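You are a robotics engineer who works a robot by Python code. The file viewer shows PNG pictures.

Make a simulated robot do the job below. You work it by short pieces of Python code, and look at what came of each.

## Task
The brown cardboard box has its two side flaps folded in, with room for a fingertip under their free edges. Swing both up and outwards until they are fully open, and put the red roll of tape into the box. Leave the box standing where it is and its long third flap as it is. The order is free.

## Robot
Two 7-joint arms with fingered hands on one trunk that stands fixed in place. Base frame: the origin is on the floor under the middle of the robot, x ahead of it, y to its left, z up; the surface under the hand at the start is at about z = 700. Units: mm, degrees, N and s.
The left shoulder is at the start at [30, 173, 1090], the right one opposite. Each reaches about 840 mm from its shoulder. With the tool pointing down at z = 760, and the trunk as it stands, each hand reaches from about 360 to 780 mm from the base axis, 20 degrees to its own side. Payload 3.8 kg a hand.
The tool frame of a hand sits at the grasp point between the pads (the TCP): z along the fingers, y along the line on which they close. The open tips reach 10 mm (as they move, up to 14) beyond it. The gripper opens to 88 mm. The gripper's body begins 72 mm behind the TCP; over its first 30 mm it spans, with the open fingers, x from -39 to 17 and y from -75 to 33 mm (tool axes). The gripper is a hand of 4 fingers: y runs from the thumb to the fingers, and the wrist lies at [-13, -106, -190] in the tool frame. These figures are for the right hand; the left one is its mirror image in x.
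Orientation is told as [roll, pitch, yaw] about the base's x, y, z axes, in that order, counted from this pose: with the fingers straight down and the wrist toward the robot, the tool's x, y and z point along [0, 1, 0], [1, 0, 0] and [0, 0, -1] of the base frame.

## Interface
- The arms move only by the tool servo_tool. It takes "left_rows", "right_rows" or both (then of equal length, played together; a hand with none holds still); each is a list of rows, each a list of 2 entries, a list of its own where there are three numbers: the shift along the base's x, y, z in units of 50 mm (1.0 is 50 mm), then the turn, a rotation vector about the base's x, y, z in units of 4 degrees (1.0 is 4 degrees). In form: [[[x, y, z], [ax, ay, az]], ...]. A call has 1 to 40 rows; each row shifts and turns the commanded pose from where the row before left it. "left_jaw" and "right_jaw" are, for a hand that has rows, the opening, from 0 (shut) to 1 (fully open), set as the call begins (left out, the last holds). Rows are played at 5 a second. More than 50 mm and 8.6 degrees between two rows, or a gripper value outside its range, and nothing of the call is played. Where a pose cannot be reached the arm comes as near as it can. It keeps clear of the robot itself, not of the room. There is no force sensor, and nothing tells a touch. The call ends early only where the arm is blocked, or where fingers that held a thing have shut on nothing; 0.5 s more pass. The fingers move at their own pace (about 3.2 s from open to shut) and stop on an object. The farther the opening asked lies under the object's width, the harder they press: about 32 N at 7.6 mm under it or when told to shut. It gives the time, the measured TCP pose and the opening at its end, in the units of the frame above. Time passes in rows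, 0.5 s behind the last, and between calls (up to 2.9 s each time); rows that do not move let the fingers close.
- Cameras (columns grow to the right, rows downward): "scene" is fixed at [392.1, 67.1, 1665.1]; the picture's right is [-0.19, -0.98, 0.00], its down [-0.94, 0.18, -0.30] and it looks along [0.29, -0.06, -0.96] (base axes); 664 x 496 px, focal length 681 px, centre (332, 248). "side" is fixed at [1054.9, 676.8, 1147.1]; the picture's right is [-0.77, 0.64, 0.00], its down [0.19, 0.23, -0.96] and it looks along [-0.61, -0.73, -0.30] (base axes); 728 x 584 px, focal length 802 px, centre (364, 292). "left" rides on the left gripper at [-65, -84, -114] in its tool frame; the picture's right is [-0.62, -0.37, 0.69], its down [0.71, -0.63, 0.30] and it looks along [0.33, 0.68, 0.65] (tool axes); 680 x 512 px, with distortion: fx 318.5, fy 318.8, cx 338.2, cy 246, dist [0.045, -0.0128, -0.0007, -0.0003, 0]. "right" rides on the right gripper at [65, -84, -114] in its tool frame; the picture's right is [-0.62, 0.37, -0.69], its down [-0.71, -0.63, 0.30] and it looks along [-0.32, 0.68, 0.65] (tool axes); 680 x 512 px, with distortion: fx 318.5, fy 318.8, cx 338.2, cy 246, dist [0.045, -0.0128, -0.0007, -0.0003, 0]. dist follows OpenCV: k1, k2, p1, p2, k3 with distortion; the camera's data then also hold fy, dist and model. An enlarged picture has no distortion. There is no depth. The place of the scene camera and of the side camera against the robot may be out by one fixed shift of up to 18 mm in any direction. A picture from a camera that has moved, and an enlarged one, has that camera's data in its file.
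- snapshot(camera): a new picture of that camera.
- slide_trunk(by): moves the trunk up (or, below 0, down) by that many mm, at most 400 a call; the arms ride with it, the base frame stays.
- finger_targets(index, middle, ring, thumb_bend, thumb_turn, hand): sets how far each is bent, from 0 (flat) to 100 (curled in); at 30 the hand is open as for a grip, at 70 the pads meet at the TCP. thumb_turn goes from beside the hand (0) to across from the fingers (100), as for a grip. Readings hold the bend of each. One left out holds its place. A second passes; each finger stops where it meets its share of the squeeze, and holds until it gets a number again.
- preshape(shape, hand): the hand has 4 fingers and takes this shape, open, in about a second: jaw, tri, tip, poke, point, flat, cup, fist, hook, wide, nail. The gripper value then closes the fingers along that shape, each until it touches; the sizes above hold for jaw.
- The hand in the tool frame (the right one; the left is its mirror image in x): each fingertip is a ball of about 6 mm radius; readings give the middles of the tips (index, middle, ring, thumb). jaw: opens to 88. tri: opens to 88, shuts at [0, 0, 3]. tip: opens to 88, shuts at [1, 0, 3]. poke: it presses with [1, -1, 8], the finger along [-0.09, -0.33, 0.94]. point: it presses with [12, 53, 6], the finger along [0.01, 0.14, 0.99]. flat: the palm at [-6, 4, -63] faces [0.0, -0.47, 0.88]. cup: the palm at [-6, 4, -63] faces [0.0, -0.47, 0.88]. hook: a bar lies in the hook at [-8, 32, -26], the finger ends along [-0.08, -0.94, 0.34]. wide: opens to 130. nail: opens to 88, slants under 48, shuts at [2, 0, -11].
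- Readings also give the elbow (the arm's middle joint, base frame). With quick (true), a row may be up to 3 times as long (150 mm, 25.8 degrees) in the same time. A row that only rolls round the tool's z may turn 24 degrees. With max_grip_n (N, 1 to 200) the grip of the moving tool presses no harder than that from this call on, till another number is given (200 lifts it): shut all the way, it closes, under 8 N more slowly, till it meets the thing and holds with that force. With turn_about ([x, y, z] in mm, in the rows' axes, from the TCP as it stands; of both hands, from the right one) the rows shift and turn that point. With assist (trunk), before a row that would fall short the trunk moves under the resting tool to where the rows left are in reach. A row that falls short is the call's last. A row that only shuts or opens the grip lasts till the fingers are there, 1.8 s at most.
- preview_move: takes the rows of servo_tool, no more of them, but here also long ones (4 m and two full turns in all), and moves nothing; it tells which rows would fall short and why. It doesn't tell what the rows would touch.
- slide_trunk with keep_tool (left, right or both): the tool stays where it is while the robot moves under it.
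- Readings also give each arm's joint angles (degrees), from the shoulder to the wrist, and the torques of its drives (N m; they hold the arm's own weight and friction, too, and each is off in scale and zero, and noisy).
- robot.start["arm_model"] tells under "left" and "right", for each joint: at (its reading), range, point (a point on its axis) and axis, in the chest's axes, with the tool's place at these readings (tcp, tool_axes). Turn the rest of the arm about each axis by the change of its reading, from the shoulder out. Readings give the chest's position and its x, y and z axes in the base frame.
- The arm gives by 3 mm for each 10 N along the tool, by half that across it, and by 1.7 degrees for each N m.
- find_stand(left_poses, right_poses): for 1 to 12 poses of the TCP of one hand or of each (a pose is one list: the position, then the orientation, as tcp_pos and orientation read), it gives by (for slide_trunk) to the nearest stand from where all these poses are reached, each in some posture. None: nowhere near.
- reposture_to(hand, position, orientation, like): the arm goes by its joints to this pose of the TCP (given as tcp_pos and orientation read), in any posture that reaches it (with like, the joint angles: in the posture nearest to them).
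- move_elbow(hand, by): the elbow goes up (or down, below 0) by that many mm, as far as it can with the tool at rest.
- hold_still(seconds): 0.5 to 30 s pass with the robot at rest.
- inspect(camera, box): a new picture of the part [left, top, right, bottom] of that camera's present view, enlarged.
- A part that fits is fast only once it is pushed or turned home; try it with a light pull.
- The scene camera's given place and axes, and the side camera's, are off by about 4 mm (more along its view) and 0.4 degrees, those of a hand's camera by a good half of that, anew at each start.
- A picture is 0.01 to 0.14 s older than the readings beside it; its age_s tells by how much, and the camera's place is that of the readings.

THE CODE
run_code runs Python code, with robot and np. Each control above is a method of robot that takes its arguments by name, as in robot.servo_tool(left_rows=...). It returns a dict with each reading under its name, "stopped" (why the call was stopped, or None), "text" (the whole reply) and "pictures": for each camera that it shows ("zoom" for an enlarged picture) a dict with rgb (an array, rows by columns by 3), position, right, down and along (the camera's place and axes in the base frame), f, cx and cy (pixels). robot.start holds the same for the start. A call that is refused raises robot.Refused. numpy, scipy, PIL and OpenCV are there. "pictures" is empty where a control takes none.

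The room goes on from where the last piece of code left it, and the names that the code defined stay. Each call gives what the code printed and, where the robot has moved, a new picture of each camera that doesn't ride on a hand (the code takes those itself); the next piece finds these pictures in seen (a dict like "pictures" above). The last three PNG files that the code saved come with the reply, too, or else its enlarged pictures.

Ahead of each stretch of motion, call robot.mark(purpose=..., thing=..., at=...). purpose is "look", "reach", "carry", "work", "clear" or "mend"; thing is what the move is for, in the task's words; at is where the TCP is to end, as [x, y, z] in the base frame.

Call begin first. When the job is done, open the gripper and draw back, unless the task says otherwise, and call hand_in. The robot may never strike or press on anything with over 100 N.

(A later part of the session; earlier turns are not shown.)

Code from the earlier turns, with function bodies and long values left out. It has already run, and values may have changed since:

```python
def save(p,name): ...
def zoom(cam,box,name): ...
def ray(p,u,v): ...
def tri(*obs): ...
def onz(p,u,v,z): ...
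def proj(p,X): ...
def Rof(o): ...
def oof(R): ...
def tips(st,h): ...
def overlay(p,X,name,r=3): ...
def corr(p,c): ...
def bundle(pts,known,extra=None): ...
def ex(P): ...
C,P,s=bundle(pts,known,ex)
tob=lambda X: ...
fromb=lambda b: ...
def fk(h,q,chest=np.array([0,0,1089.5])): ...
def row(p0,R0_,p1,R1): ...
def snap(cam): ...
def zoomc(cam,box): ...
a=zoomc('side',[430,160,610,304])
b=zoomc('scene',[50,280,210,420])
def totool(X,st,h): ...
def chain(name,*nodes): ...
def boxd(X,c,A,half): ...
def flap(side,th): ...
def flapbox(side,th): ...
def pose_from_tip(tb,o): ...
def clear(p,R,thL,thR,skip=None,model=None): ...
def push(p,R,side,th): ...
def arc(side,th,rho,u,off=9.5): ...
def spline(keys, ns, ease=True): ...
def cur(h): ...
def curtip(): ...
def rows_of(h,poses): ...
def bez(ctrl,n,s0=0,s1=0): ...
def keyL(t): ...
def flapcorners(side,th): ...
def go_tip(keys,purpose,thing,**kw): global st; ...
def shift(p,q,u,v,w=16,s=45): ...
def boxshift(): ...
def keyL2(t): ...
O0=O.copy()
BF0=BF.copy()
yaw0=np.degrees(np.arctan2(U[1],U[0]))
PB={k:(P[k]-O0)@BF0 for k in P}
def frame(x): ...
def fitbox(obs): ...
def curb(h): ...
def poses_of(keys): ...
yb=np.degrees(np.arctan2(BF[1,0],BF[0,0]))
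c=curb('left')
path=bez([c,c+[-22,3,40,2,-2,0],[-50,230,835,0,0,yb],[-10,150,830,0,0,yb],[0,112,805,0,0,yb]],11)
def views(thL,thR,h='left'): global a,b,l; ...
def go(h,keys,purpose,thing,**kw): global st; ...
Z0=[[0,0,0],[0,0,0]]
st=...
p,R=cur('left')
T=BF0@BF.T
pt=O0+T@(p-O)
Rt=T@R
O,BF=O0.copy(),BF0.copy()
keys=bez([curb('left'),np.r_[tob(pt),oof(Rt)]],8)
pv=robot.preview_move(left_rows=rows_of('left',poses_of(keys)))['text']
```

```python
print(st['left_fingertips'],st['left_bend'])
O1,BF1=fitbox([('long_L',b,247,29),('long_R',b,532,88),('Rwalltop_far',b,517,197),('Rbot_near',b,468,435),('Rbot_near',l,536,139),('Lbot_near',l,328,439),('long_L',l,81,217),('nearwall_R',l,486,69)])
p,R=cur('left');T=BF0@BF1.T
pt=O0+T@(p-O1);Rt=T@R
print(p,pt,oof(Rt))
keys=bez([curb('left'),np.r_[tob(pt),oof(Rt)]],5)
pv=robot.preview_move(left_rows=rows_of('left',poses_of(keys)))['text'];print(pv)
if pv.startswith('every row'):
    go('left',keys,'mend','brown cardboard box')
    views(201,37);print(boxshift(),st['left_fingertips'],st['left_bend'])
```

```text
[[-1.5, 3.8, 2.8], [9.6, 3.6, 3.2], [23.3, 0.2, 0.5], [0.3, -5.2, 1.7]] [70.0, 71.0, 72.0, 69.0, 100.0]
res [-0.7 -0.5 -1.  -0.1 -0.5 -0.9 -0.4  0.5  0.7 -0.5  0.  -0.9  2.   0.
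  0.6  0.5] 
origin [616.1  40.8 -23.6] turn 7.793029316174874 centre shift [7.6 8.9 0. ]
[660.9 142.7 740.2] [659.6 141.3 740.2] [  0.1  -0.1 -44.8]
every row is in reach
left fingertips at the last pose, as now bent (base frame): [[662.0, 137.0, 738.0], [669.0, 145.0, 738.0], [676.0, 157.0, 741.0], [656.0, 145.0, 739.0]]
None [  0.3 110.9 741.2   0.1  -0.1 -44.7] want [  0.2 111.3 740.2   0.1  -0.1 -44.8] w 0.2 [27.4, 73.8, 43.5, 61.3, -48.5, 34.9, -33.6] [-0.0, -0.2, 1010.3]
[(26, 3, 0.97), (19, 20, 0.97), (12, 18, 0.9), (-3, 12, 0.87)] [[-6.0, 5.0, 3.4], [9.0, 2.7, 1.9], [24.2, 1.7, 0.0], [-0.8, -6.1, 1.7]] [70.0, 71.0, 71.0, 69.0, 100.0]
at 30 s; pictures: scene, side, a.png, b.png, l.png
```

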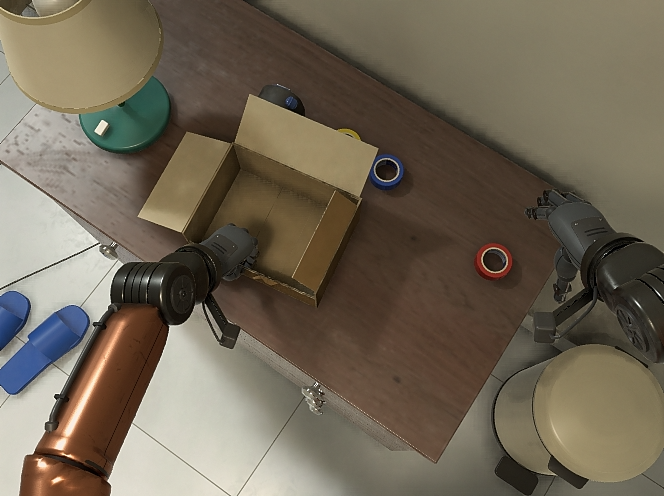

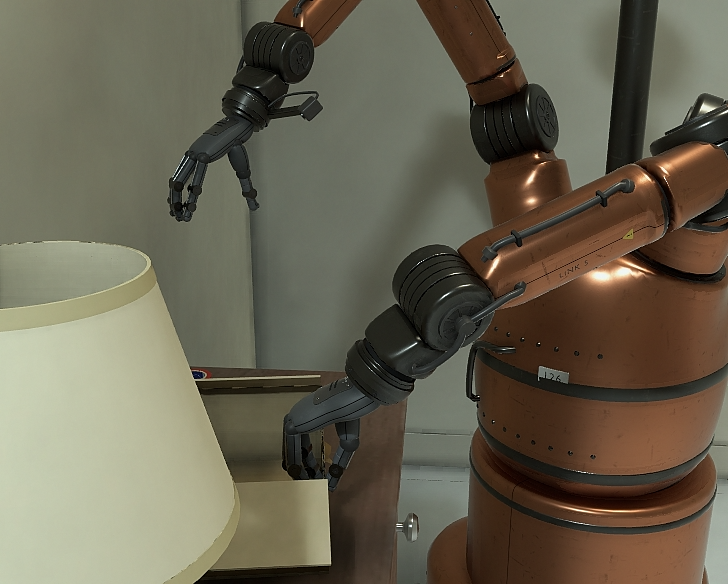

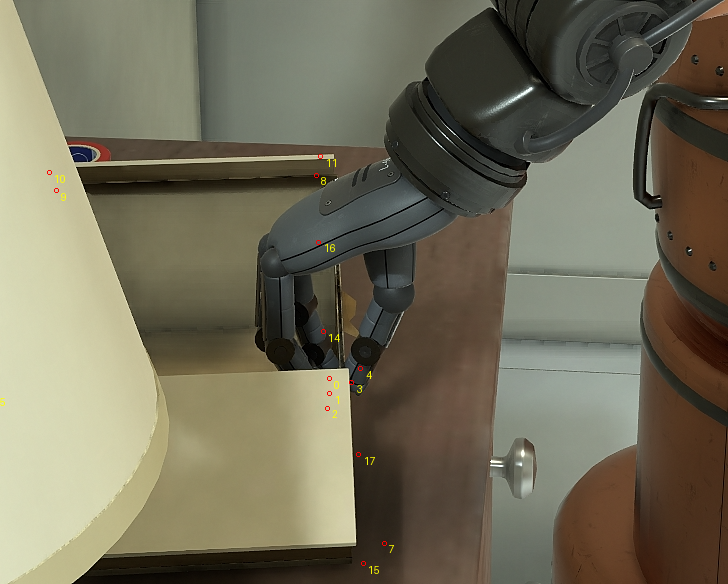

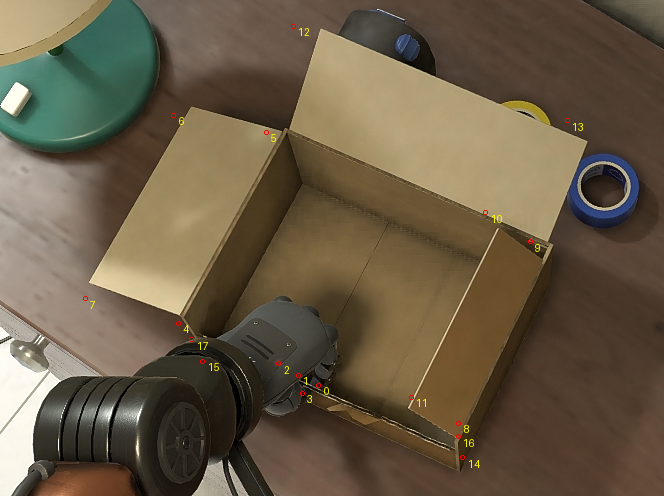

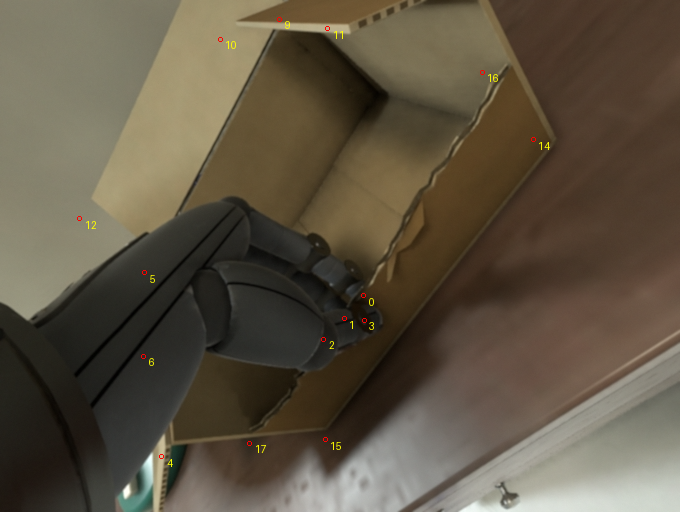

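```python
r=robot.snapshot(camera='scene');print(r['text'][:200])
views(201,37);print(boxshift())
TR=np.array([-9,28,4.5])
def keyR_from_tip(tb,o): return np.r_[tob(fromb(tb)-Rof(o)@TR),o]
for yaw in (58,50,42):
  for pitch in (18,10):
    o=[0,pitch,yaw]
    ks=[keyR_from_tip([62,48,850],o),keyR_from_tip([62,46,802],o),keyR_from_tip(arc('R',90,25,62),o),keyR_from_tip(arc('R',200,27,62),o)]
    print(yaw,pitch,robot.preview_move(right_rows=rows_of('right',poses_of(ks)))['text'].split('\n')[0])
```

```text
taken
[(26, 3, 0.97), (19, 20, 0.97), (12, 18, 0.9), (-3, 12, 0.87)]
58 18 right hand would fall short: row 1, 2 (row 1: the arm is stretched; short by 18.0 mm and 4.0 degrees; another posture of the arm reaches the last pose; with assist the robot looks for a place from which the rows are in reach)
58 10 every row is in reach
50 18 right hand would fall short: row 1, 2 (row 1: the arm is stretched; short by 13.0 mm and 2.0 degrees; another posture of the arm reaches the last pose; with assist the robot looks for a place from which the rows are in reach)
50 10 every row is in reach
42 18 right hand would fall short: row 1 (row 1: the arm is stretched; short by 6.0 mm and 1.0 degrees; another posture of the arm reaches the last pose; with assist the robot looks for a place from which the rows are in reach)
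42 10 every row is in reach
at 30 s; pictures: scene, side, a.png, b.png, l.png
```

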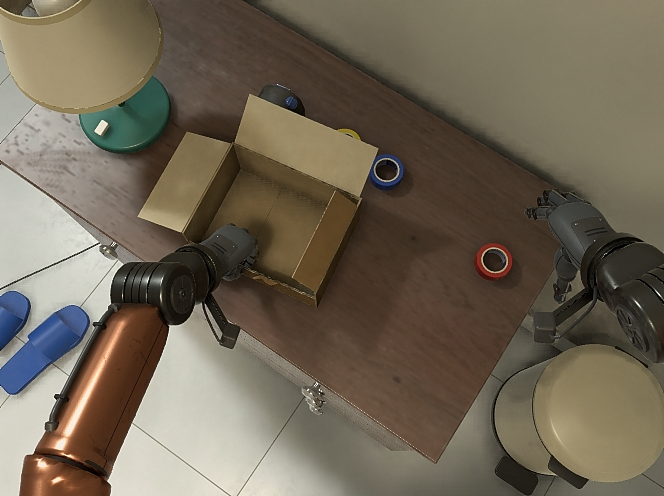

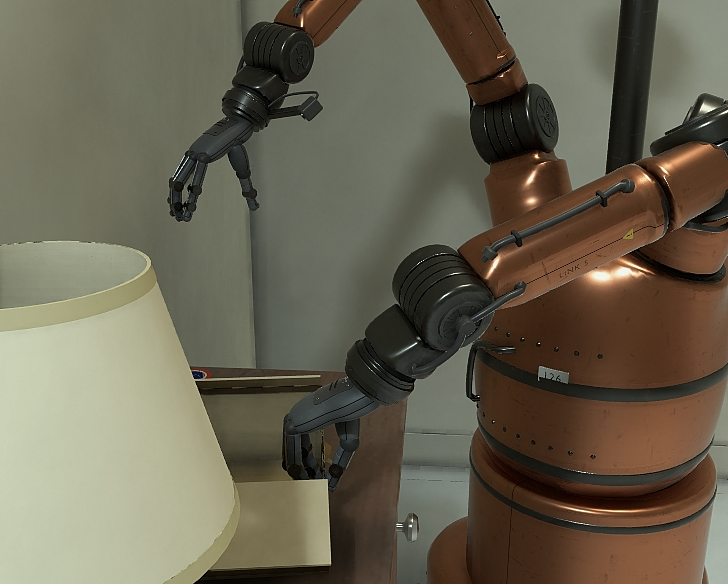

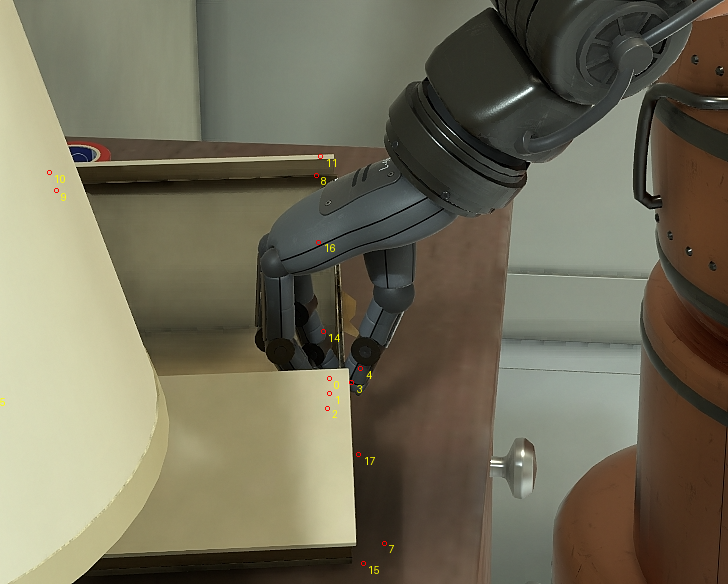

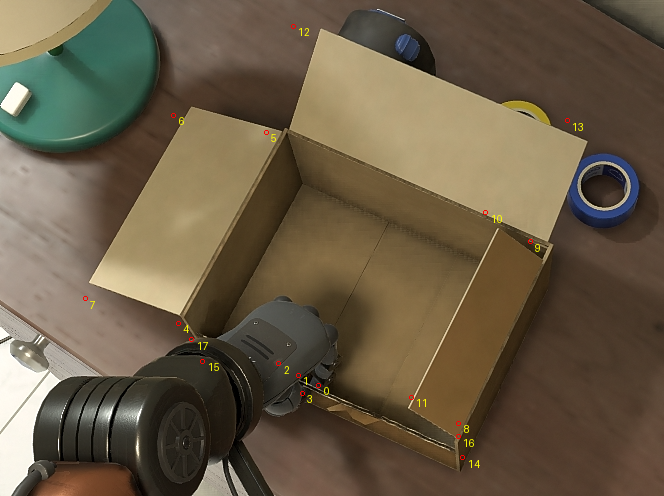

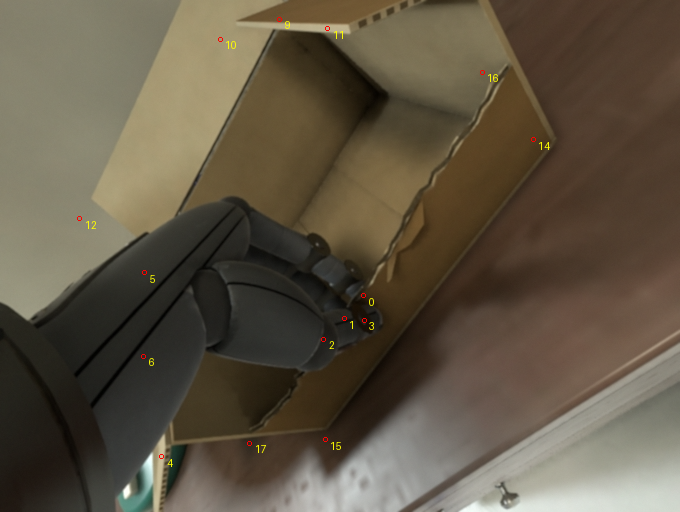

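```python
TR=np.array([-9,30.5,4.5])
o=[0,10,54]
kf=keyR_from_tip([62,42,838],o);c=curb('right');print(c,kf)
path=bez([c,np.r_[(c[:2]+kf[:2])/2,915,0,3,30],np.r_[kf[:2],885,0,5,52],kf],14)
pv=robot.preview_move(right_rows=rows_of('right',poses_of(path)))['text'];print(pv)
if pv.startswith('every row'):
    go('right',path,'reach','right side flap of the box',right_jaw=0.55)
    print(st['right_fingertips'],tob(tips(st,'right')),st['left_fingertips'])
    views(201,37,'right');print(boxshift())
    ll=snap('left')
```

```text
[  94.  -238.1  934.3    0.     0.     0. ] [ 50.7  13.6 847.7   0.   10.   54. ]
every row is in reach
right fingertips at the last pose, as now bent (base frame): [[675.0, 73.0, 839.0], [687.0, 65.0, 837.0], [699.0, 57.0, 840.0], [622.0, -9.0, 857.0]]
None [ 50.   13.2 849.2   0.1   9.8  54. ] want [ 50.7  13.6 847.7   0.   10.   54. ] w 47.6 [-8.1, 72.1, 18.0, 40.1, -22.1, 54.1, -34.6] [0.1, -0.1, 1010.3]
[[4.9, 29.5, 2.8], [-8.2, 30.8, 3.6], [-22.4, 31.1, -0.1], [0.2, -31.3, 2.4]] [[ 47.4  42.  841.4]
 [ 60.5  42.1 840.4]
 [ 74.7  41.9 844. ]
 [ 47.3 -18.  852.2]] [[-3.7, 5.5, 2.7], [8.5, 2.8, 2.7], [23.2, -0.2, -1.4], [0.0, -5.9, 2.7]]
[(11, 1, 0.97), (8, 8, 0.99), (-40, -23, 0.66), (-1, 6, 0.88)]
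at 34 s; pictures: scene, side, a.png, b.png, l.png
```

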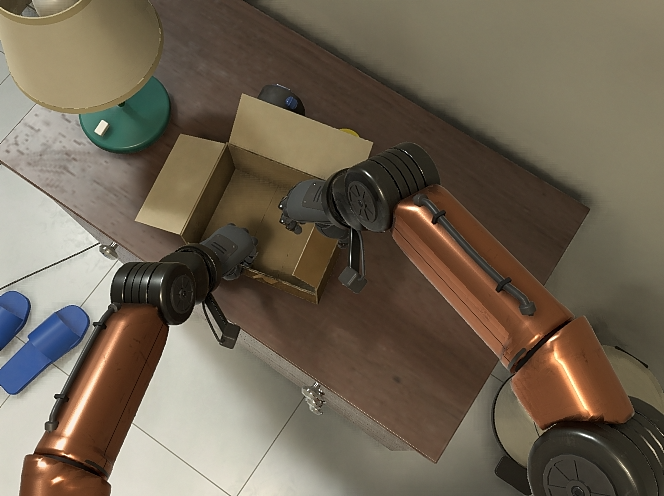

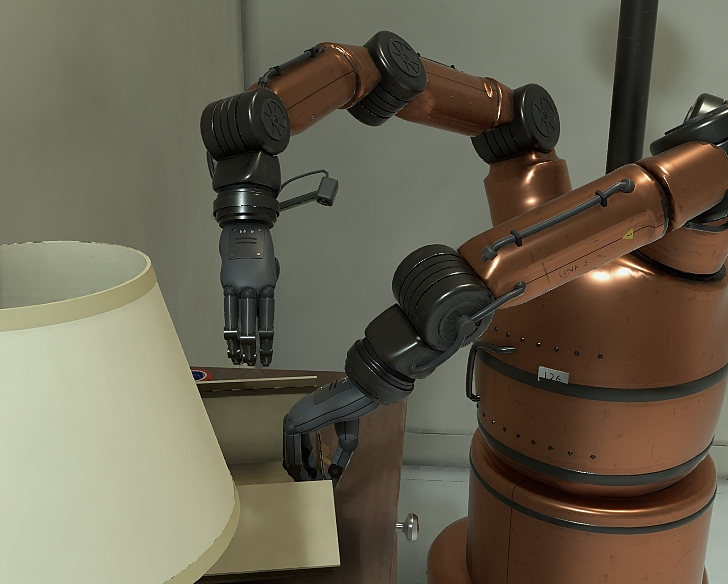

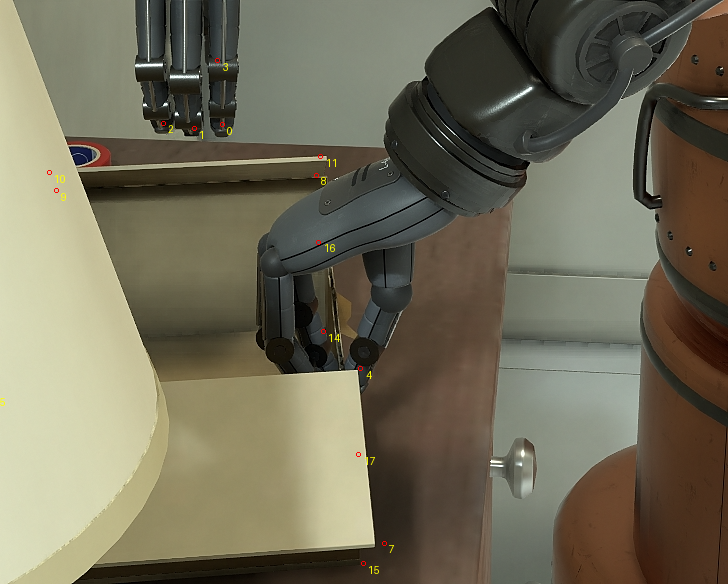

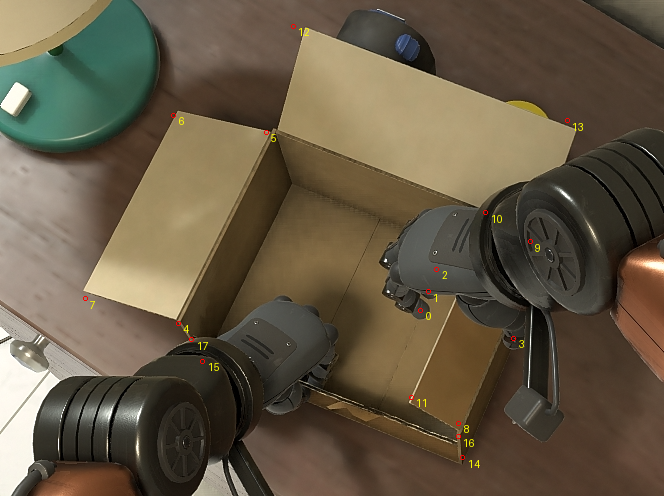

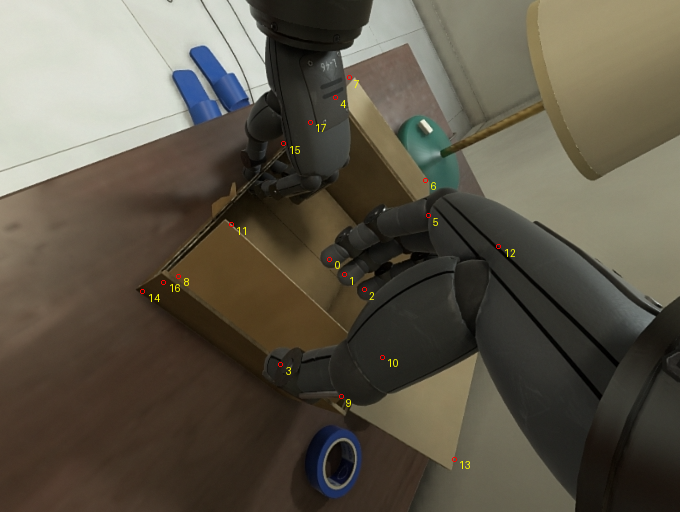

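```python
TR=np.array([-8.2,30.8,3.6])
def keyR(t,dv=-3):
    x=arc('R',t,np.interp(t,[30,42,55,70,90,150,220],[37,33,30,28,26,26,27]),61,off=8.5)+[0,dv,0]
    return keyR_from_tip(x,[0,np.interp(t,[30,90,200],[12,14,12]),56])
keys=[keyR_from_tip([61,42,832],[0,10,54]),keyR_from_tip([61,42,819],[0,10.5,55]),keyR_from_tip([61,40,807],[0,11,56])]+[keyR(t) for t in (30,42,55,70,87,105,122,135)]
pv=robot.preview_move(right_rows=rows_of('right',poses_of(keys)))['text'];print(pv)
if pv.startswith('every row'):
    go('right',keys,'work','right side flap of the box')
    print(st['right_fingertips'],tob(tips(st,'right')))
    views(201,135,'right');print(boxshift())
```

```text
every row is in reach
right fingertips at the last pose, as now bent (base frame): [[635.0, 7.0, 819.0], [646.0, 0.0, 819.0], [659.0, -7.0, 822.0], [606.0, -44.0, 834.0]]
None [ 53.8 -45.7 829.7   0.   13.4  56.3] want [ 51.5 -44.1 828.9   0.   13.2  56. ] w 47.6 [-2.5, 64.2, 16.8, 57.0, -22.8, 48.9, -36.7] [0.1, -0.3, 1010.3]
[[4.9, 29.5, 2.8], [-8.2, 30.8, 3.6], [-22.4, 31.1, -0.1], [0.2, -31.3, 2.4]] [[ 50.  -17.5 820.1]
 [ 63.2 -16.9 819.1]
 [ 77.4 -16.3 822.6]
 [ 52.4 -76.6 834.6]]
[(2, 1, 0.97), (2, 1, 0.97), (2, -1, 0.79), (0, 2, 0.89)]
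at 37 s; pictures: scene, side, a.png, b.png, l.png
```

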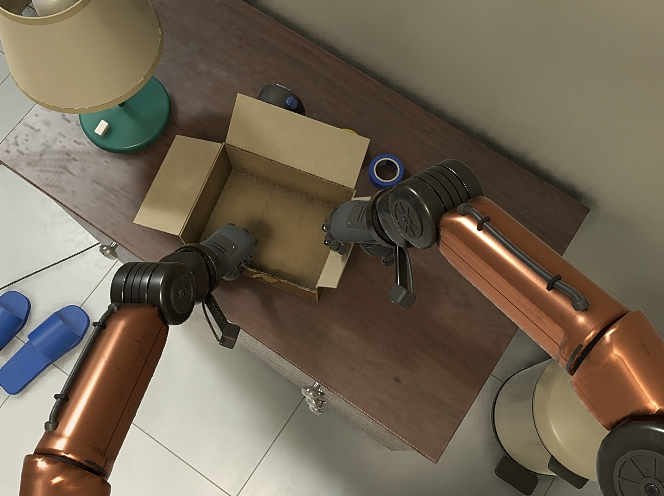

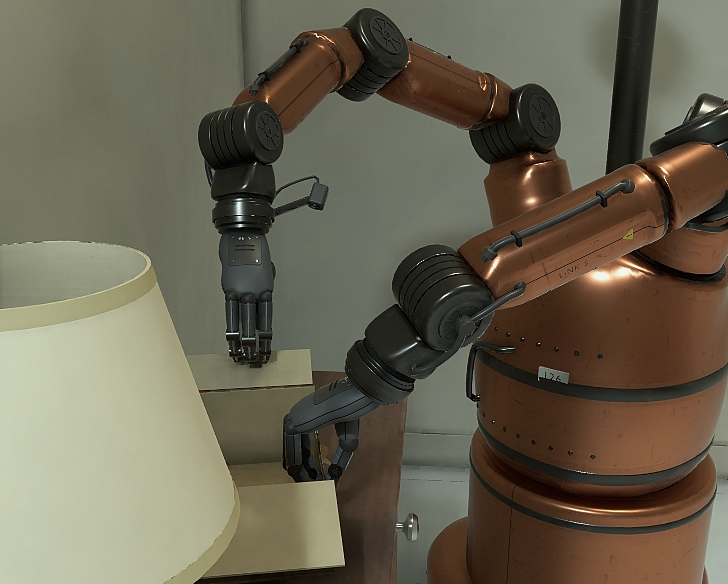

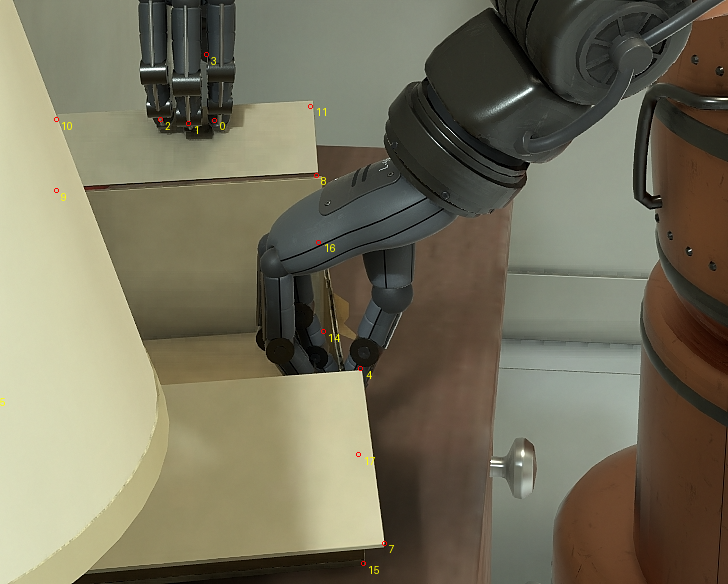

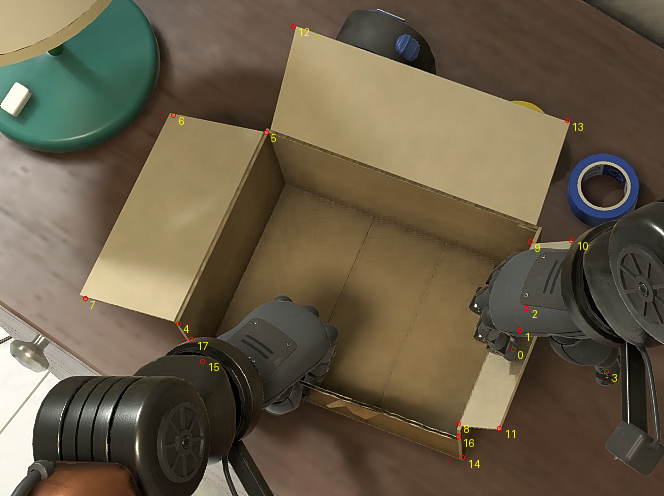

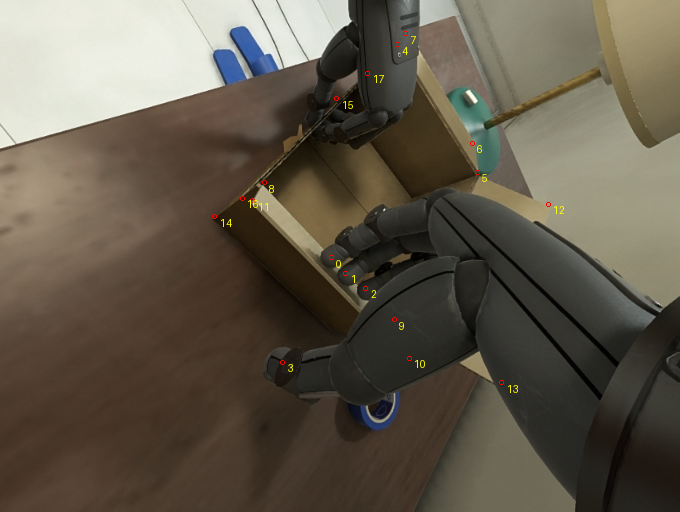

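```python
CMD={'right':(fromb([52.5,-44.5,828.7]),Rof([0,13.3,56.1]))}
def rows_of(h,poses):
    p,R=CMD.get(h) or cur(h);out=[]
    for p1,R1_ in poses: out.append(row(p,R,p1,R1_));p,R=p1,R1_
    return out
def go(h,keys,purpose,thing,**kw):
    global st
    poses=poses_of(keys)
    robot.mark(purpose=purpose,thing=thing,at=list(map(float,poses[-1][0])))
    st=robot.servo_tool(**{h+'_rows':rows_of(h,poses)},**kw)
    CMD[h]=poses[-1] if st['stopped'] is None else None
    print(st['stopped'],curb(h),'want',np.array(keys[-1]),'w',st[h+'_grip_width'],st[h+'_joint angles'],st['chest position'])
go('right',[keyR(t,-2) for t in (147,161,174,183,188)],'work','right side flap of the box')
print(st['right_fingertips'],tob(tips(st,'right')))
views(201,188,'left');print(boxshift())
rr=zoomc('right',[190,130,430,330]);overlay(rr,np.r_[tips(st,'right'),flapcorners('R',188)],'a.png',2)
```

```text
None [ 51.5 -58.2 808.4   0.1  12.2  55.8] want [ 51.5 -58.4 808.8   0.   12.2  56. ] w 47.6 [0.1, 63.0, 16.8, 62.9, -23.0, 43.3, -37.1] [0.1, -0.2, 1010.3]
[[4.9, 29.5, 2.8], [-8.2, 30.8, 3.6], [-22.4, 31.1, -0.1], [0.2, -31.3, 2.4]] [[ 48.  -29.8 799.4]
 [ 61.1 -29.3 798.4]
 [ 75.4 -28.9 801.9]
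 [ 49.8 -89.3 812.7]]
[(15, 3, 0.97), (11, 11, 0.99), (8, 10, 0.89), (0, 8, 0.91)]
at 38 s; pictures: scene, side, b.png, l.png, a.png
```

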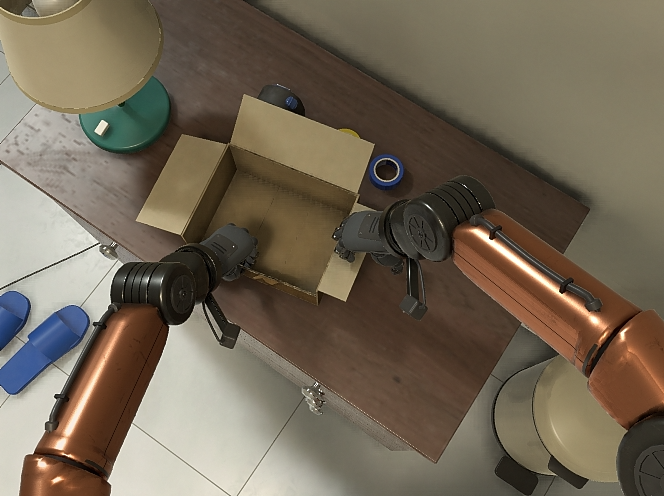

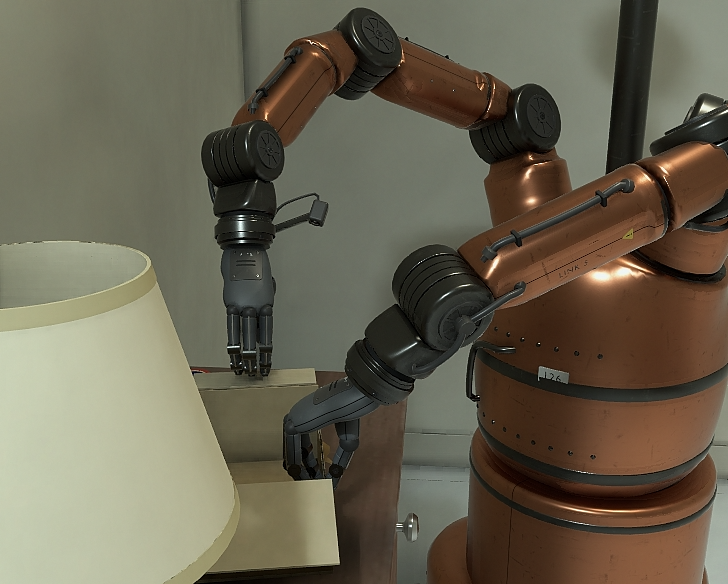

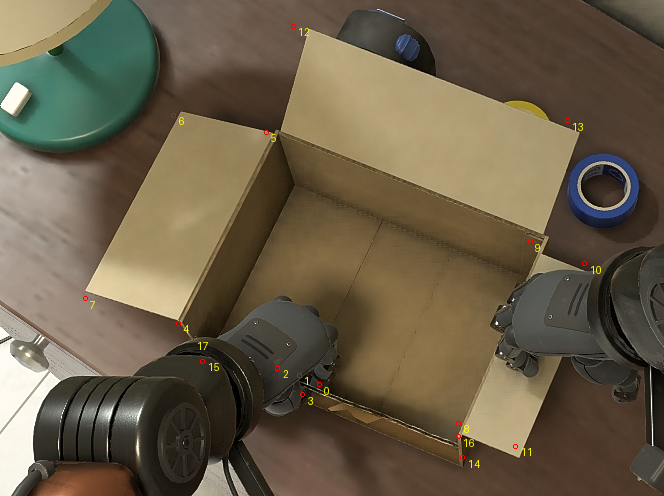

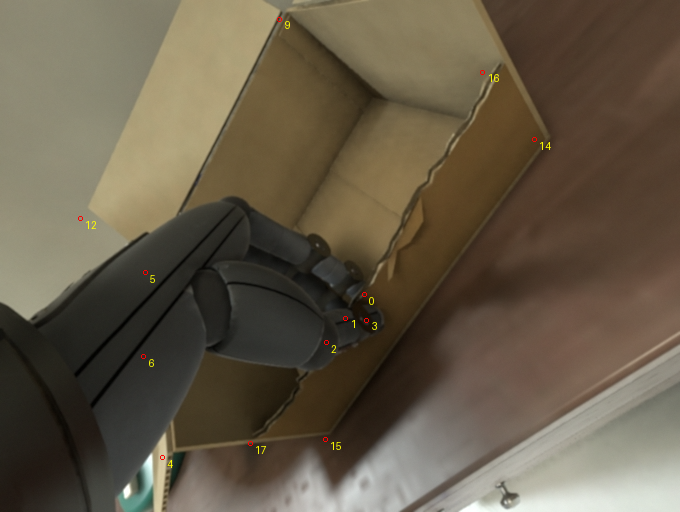

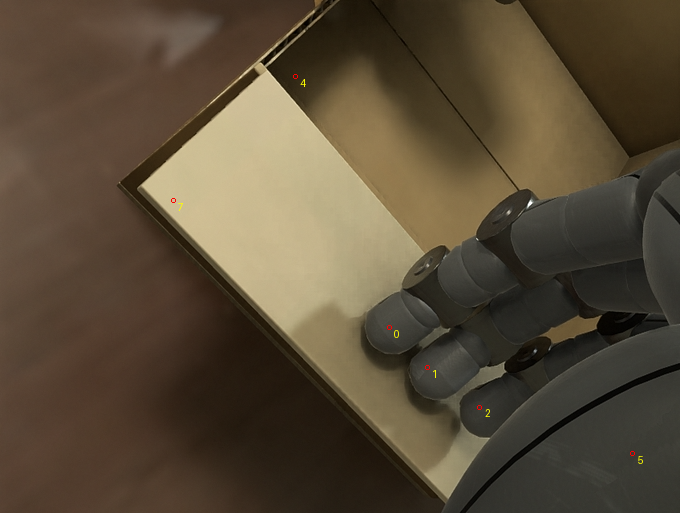

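```python
def rang(fr,hi):
    F,e1=tri(*fr);H,e2=tri(*hi);d=F-H
    print(tob(F),tob(H),e1,e2,'len',np.linalg.norm(d),'angle',180+np.degrees(np.arctan2(-d[2],np.linalg.norm(d[:2]))))
sd=dict(seen['side']);sd['cam']='side';sd=corr(sd,C)
rang([(b,519,457),(rr,145,186),(sd,314.5,368.5)],[(b,461,433),(rr,258,76),(sd,317,383)])
go('right',[keyR(t,-2) for t in (193,198,201)],'work','right side flap of the box')
print(st['right_fingertips'],tob(tips(st,'right')))
def v3():
    global a,b,rr
    a=zoomc('side',[220,340,350,444]);save(a,'a.png')
    b=zoomc('scene',[110,80,400,320]);save(b,'b.png')
    rr=zoomc('right',[190,130,430,330]);save(rr,'r.png');print(boxshift())
v3()
```

```text
[ -6.6 -42.9 794.6] [ -5.5  -4.8 793.3] [0.6, 0.7, 0.2] [1.4, 1.4, 0.8] len 38.105619438887054 angle 177.99406392059942
None [ 51.7 -59.6 803.5   0.1  12.2  55.8] want [ 51.5 -59.  802.3   0.   12.   56. ] w 47.6 [0.3, 63.5, 16.6, 63.3, -23.1, 42.4, -37.2] [0.1, -0.1, 1010.3]
[[4.9, 29.5, 2.8], [-8.2, 30.8, 3.6], [-22.4, 31.1, -0.1], [0.2, -31.3, 2.4]] [[ 48.2 -31.2 794.5]
 [ 61.3 -30.7 793.5]
 [ 75.5 -30.3 797. ]
 [ 50.  -90.7 807.8]]
[(13, 3, 0.97), (10, 10, 0.99), (7, 9, 0.92), (1, 7, 0.89)]
at 39 s; pictures: scene, side, a.png, b.png, r.png
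```

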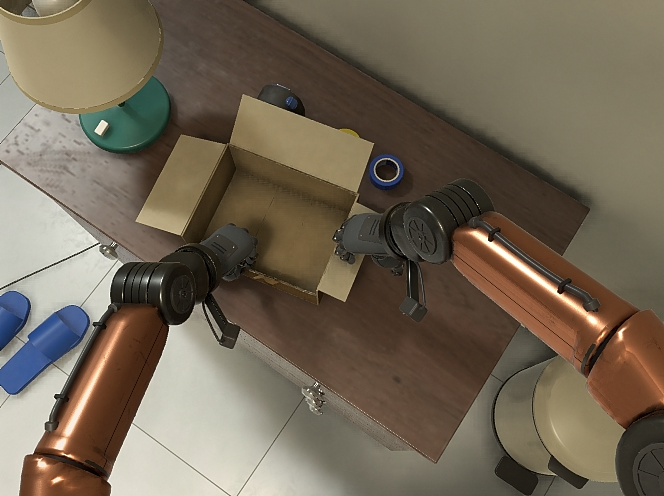

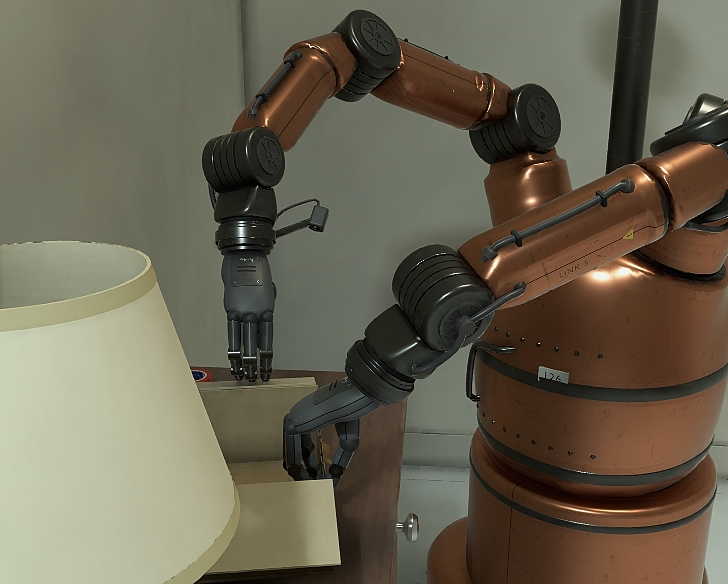

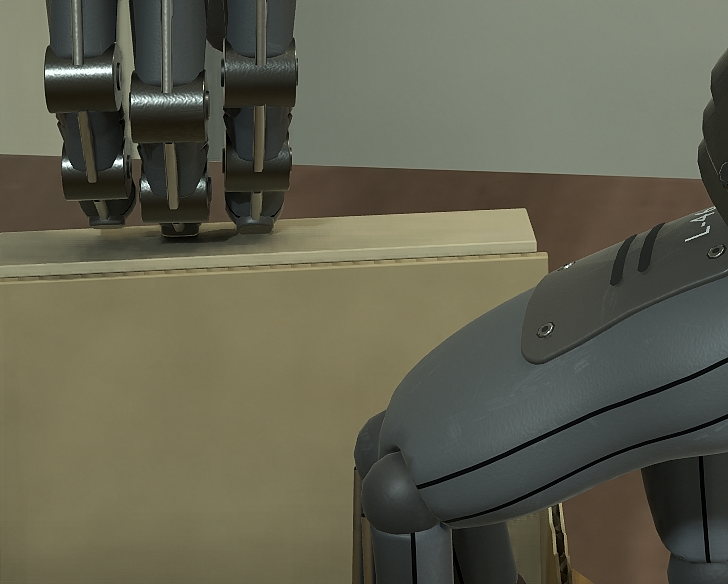

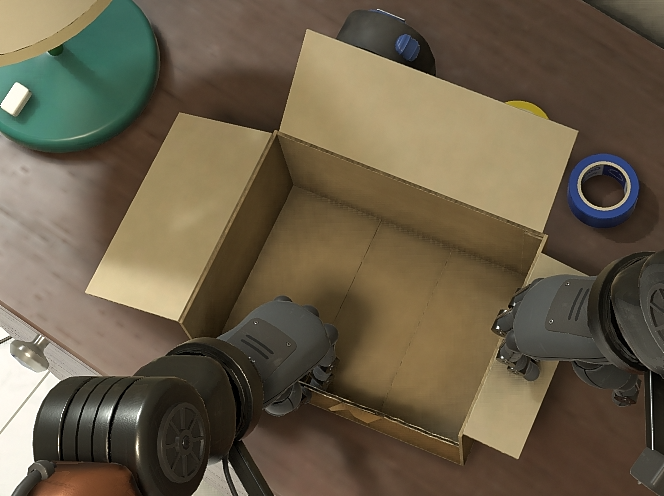

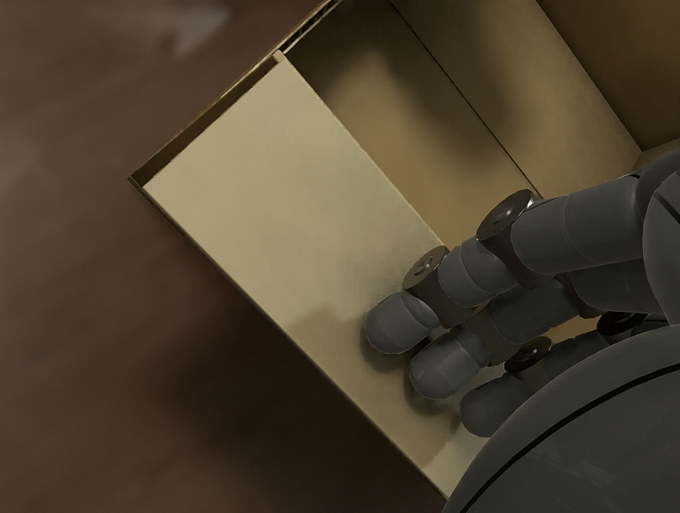

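```python
rang([(b,518,459),(rr,143,187),(a,526,208)],[(b,462,433),(rr,278,64),(a,536,239)])
ap=a
go('right',[keyR_from_tip([61,-31,z],[0,12,56]) for z in (790,787.8)],'work','right side flap of the box')
print(st['right_fingertips'],tob(tips(st,'right')))
v3()
```

```text
[ -6.5 -42.  785.1] [ -5.3  -4.9 794.1] [0.2, 0.7, 0.7] [0.9, 1.1, 0.8] len 38.14921598418224 angle 193.66465243561004
None [ 51.4 -60.7 797.9   0.1  12.2  55.8] want [ 51.5 -60.  797.7   0.   12.   56. ] w 47.6 [0.6, 63.6, 16.6, 63.7, -23.1, 41.8, -37.3] [0.2, -0.2, 1010.3]
[[4.9, 29.5, 2.8], [-8.2, 30.8, 3.6], [-22.4, 31.1, -0.1], [0.2, -31.3, 2.4]] [[ 47.9 -32.3 788.9]
 [ 61.  -31.8 787.9]
 [ 75.3 -31.4 791.4]
 [ 49.7 -91.8 802.2]]
[(17, 4, 0.98), (13, 14, 0.99), (9, 13, 0.9), (0, 10, 0.91)]
at 40 s; pictures: scene, side, a.png, b.png, r.png
```

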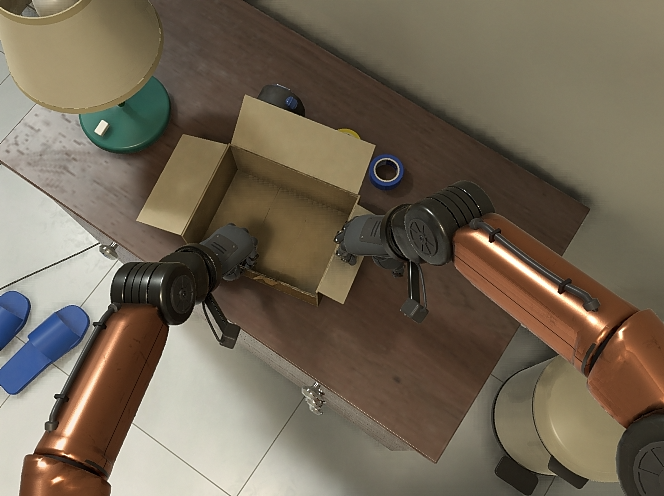

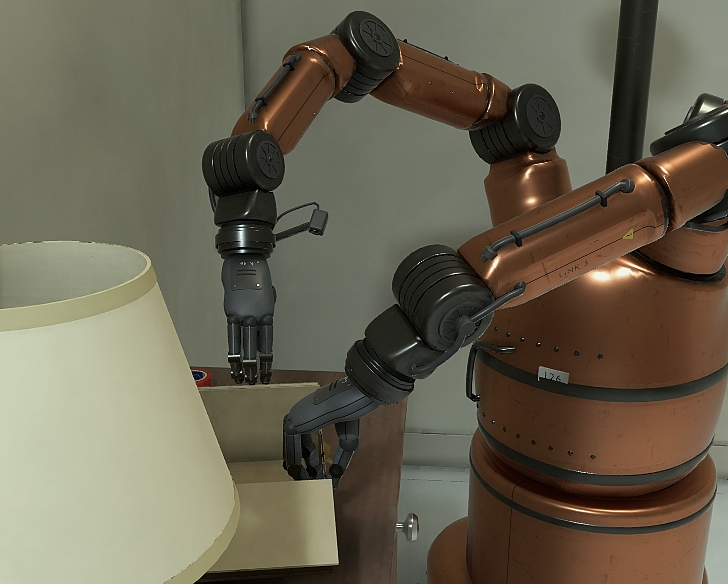

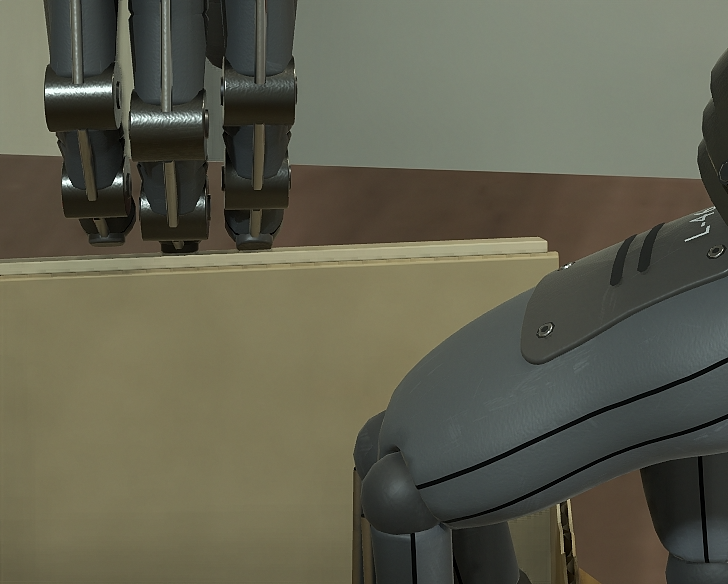

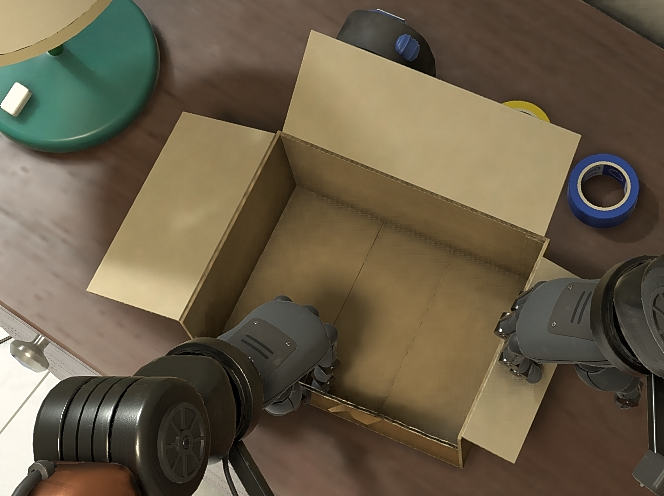

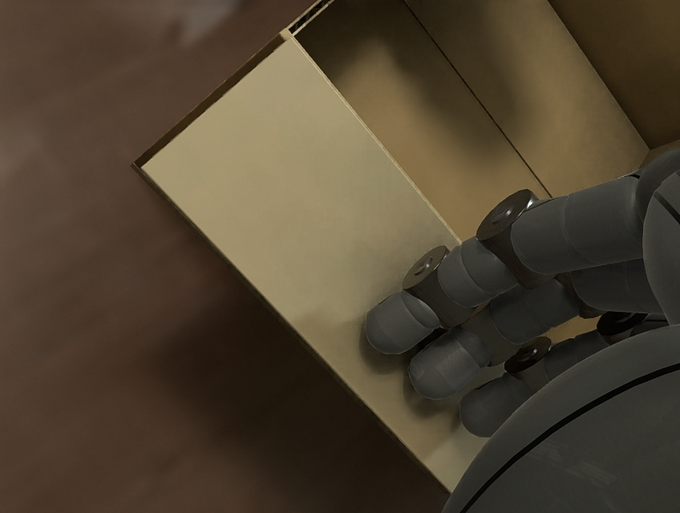

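```python
rang([(b,514,463),(rr,142,167)],[(b,462,436),(rr,286,41),(a,547,239)])
go('right',[keyR_from_tip([61,v,z],[0,11,56]) for v,z in ((-30.7,785.5),(-30.3,783.6))],'work','right side flap of the box')
print(st['right_fingertips'],tob(tips(st,'right')))
v3()
```

```text
[ -8.7 -40.4 777.8] [ -7.1  -5.6 793.6] [0.3, 0.3] [0.9, 1.0, 0.6] len 38.24461556129589 angle 204.3852931312624
None [ 52.1 -59.7 794.2   0.   11.1  55.9] want [ 51.5 -59.5 793.    0.   11.   56. ] w 47.6 [1.4, 63.9, 17.0, 64.6, -23.0, 40.1, -38.0] [0.1, -0.1, 1010.3]
[[4.9, 29.5, 2.8], [-8.2, 30.8, 3.6], [-22.4, 31.1, -0.1], [0.2, -31.3, 2.4]] [[ 48.5 -31.1 785.8]
 [ 61.7 -30.6 784.7]
 [ 75.9 -30.3 788.3]
 [ 50.5 -90.9 797.9]]
[(18, 4, 0.97), (13, 15, 0.98), (9, 14, 0.89), (0, 11, 0.83)]
at 41 s; pictures: scene, side, a.png, b.png, r.png
```

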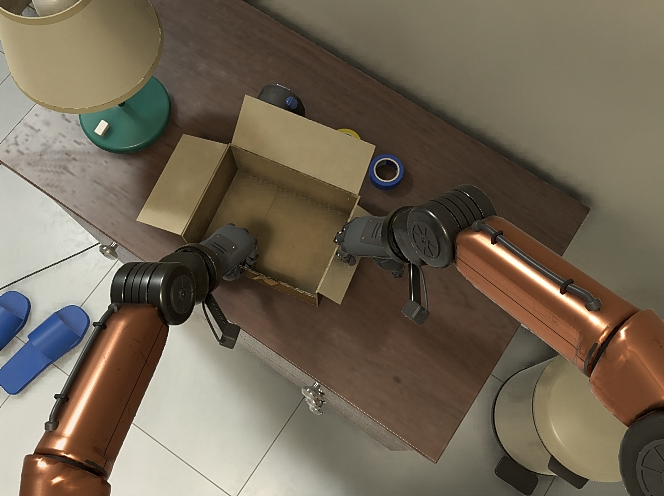

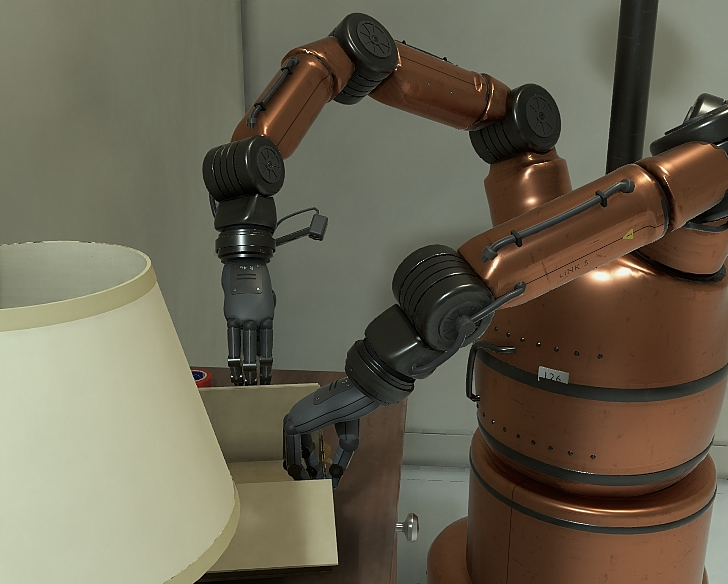

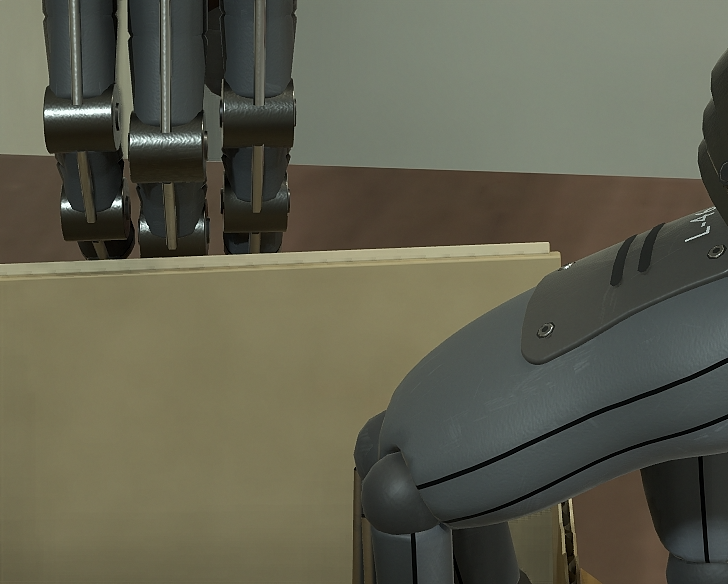

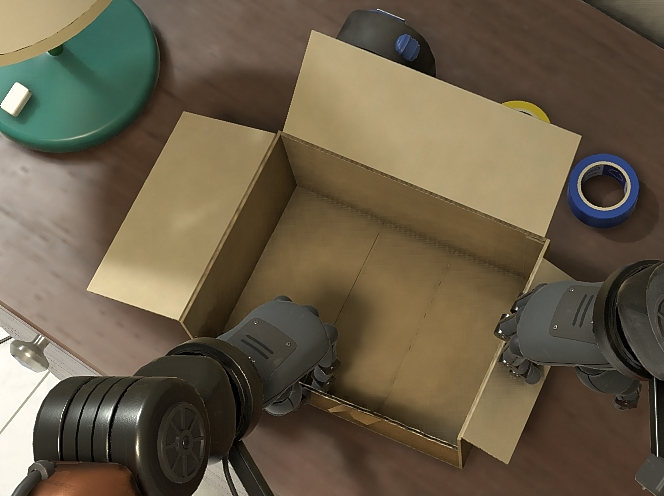

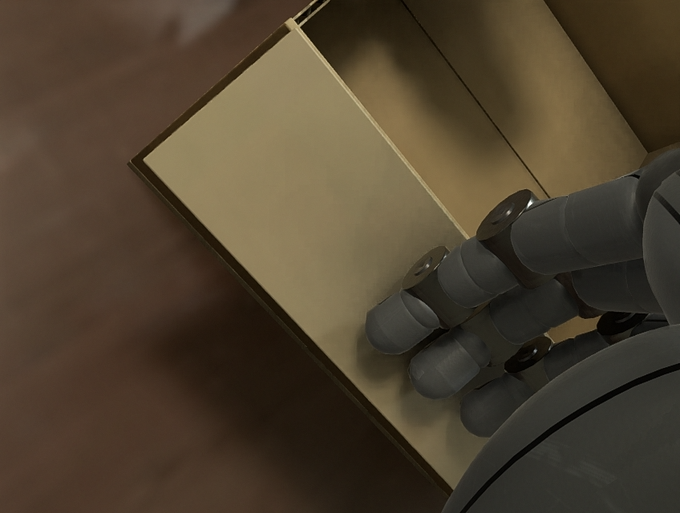

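```python
rang([(b,507,464),(rr,144,159)],[(b,462,437),(rr,293,30),(a,549,242)])
go('right',[keyR_from_tip([61,v,z],[0,10,56]) for v,z in ((-29.8,781.7),(-29.3,780.2))],'work','right side flap of the box')
print(st['right_fingertips'],tob(tips(st,'right')))
v3()
```

```text
[ -9.4 -36.  770.3] [ -7.6  -5.3 793.4] [0.4, 0.4] [0.4, 0.7, 0.5] len 38.485577991993836 angle 216.97246359888092
None [ 52.3 -58.6 789.7   0.    9.8  55.7] want [ 51.5 -58.6 789.1   0.   10.   56. ] w 47.3 [2.1, 63.8, 17.5, 65.6, -22.9, 38.3, -38.4] [-0.0, -0.2, 1010.3]
[[4.9, 29.5, 2.8], [-8.9, 29.3, 3.4], [-22.4, 31.1, -0.1], [0.2, -31.3, 2.4]] [[ 48.9 -29.8 781.9]
 [ 62.6 -30.7 781.4]
 [ 76.2 -29.  784.5]
 [ 50.6 -89.8 792.7]]
[(17, 4, 0.97), (12, 14, 0.98), (8, 13, 0.89), (-1, 10, 0.87)]
at 42 s; pictures: scene, side, a.png, b.png, r.png
```

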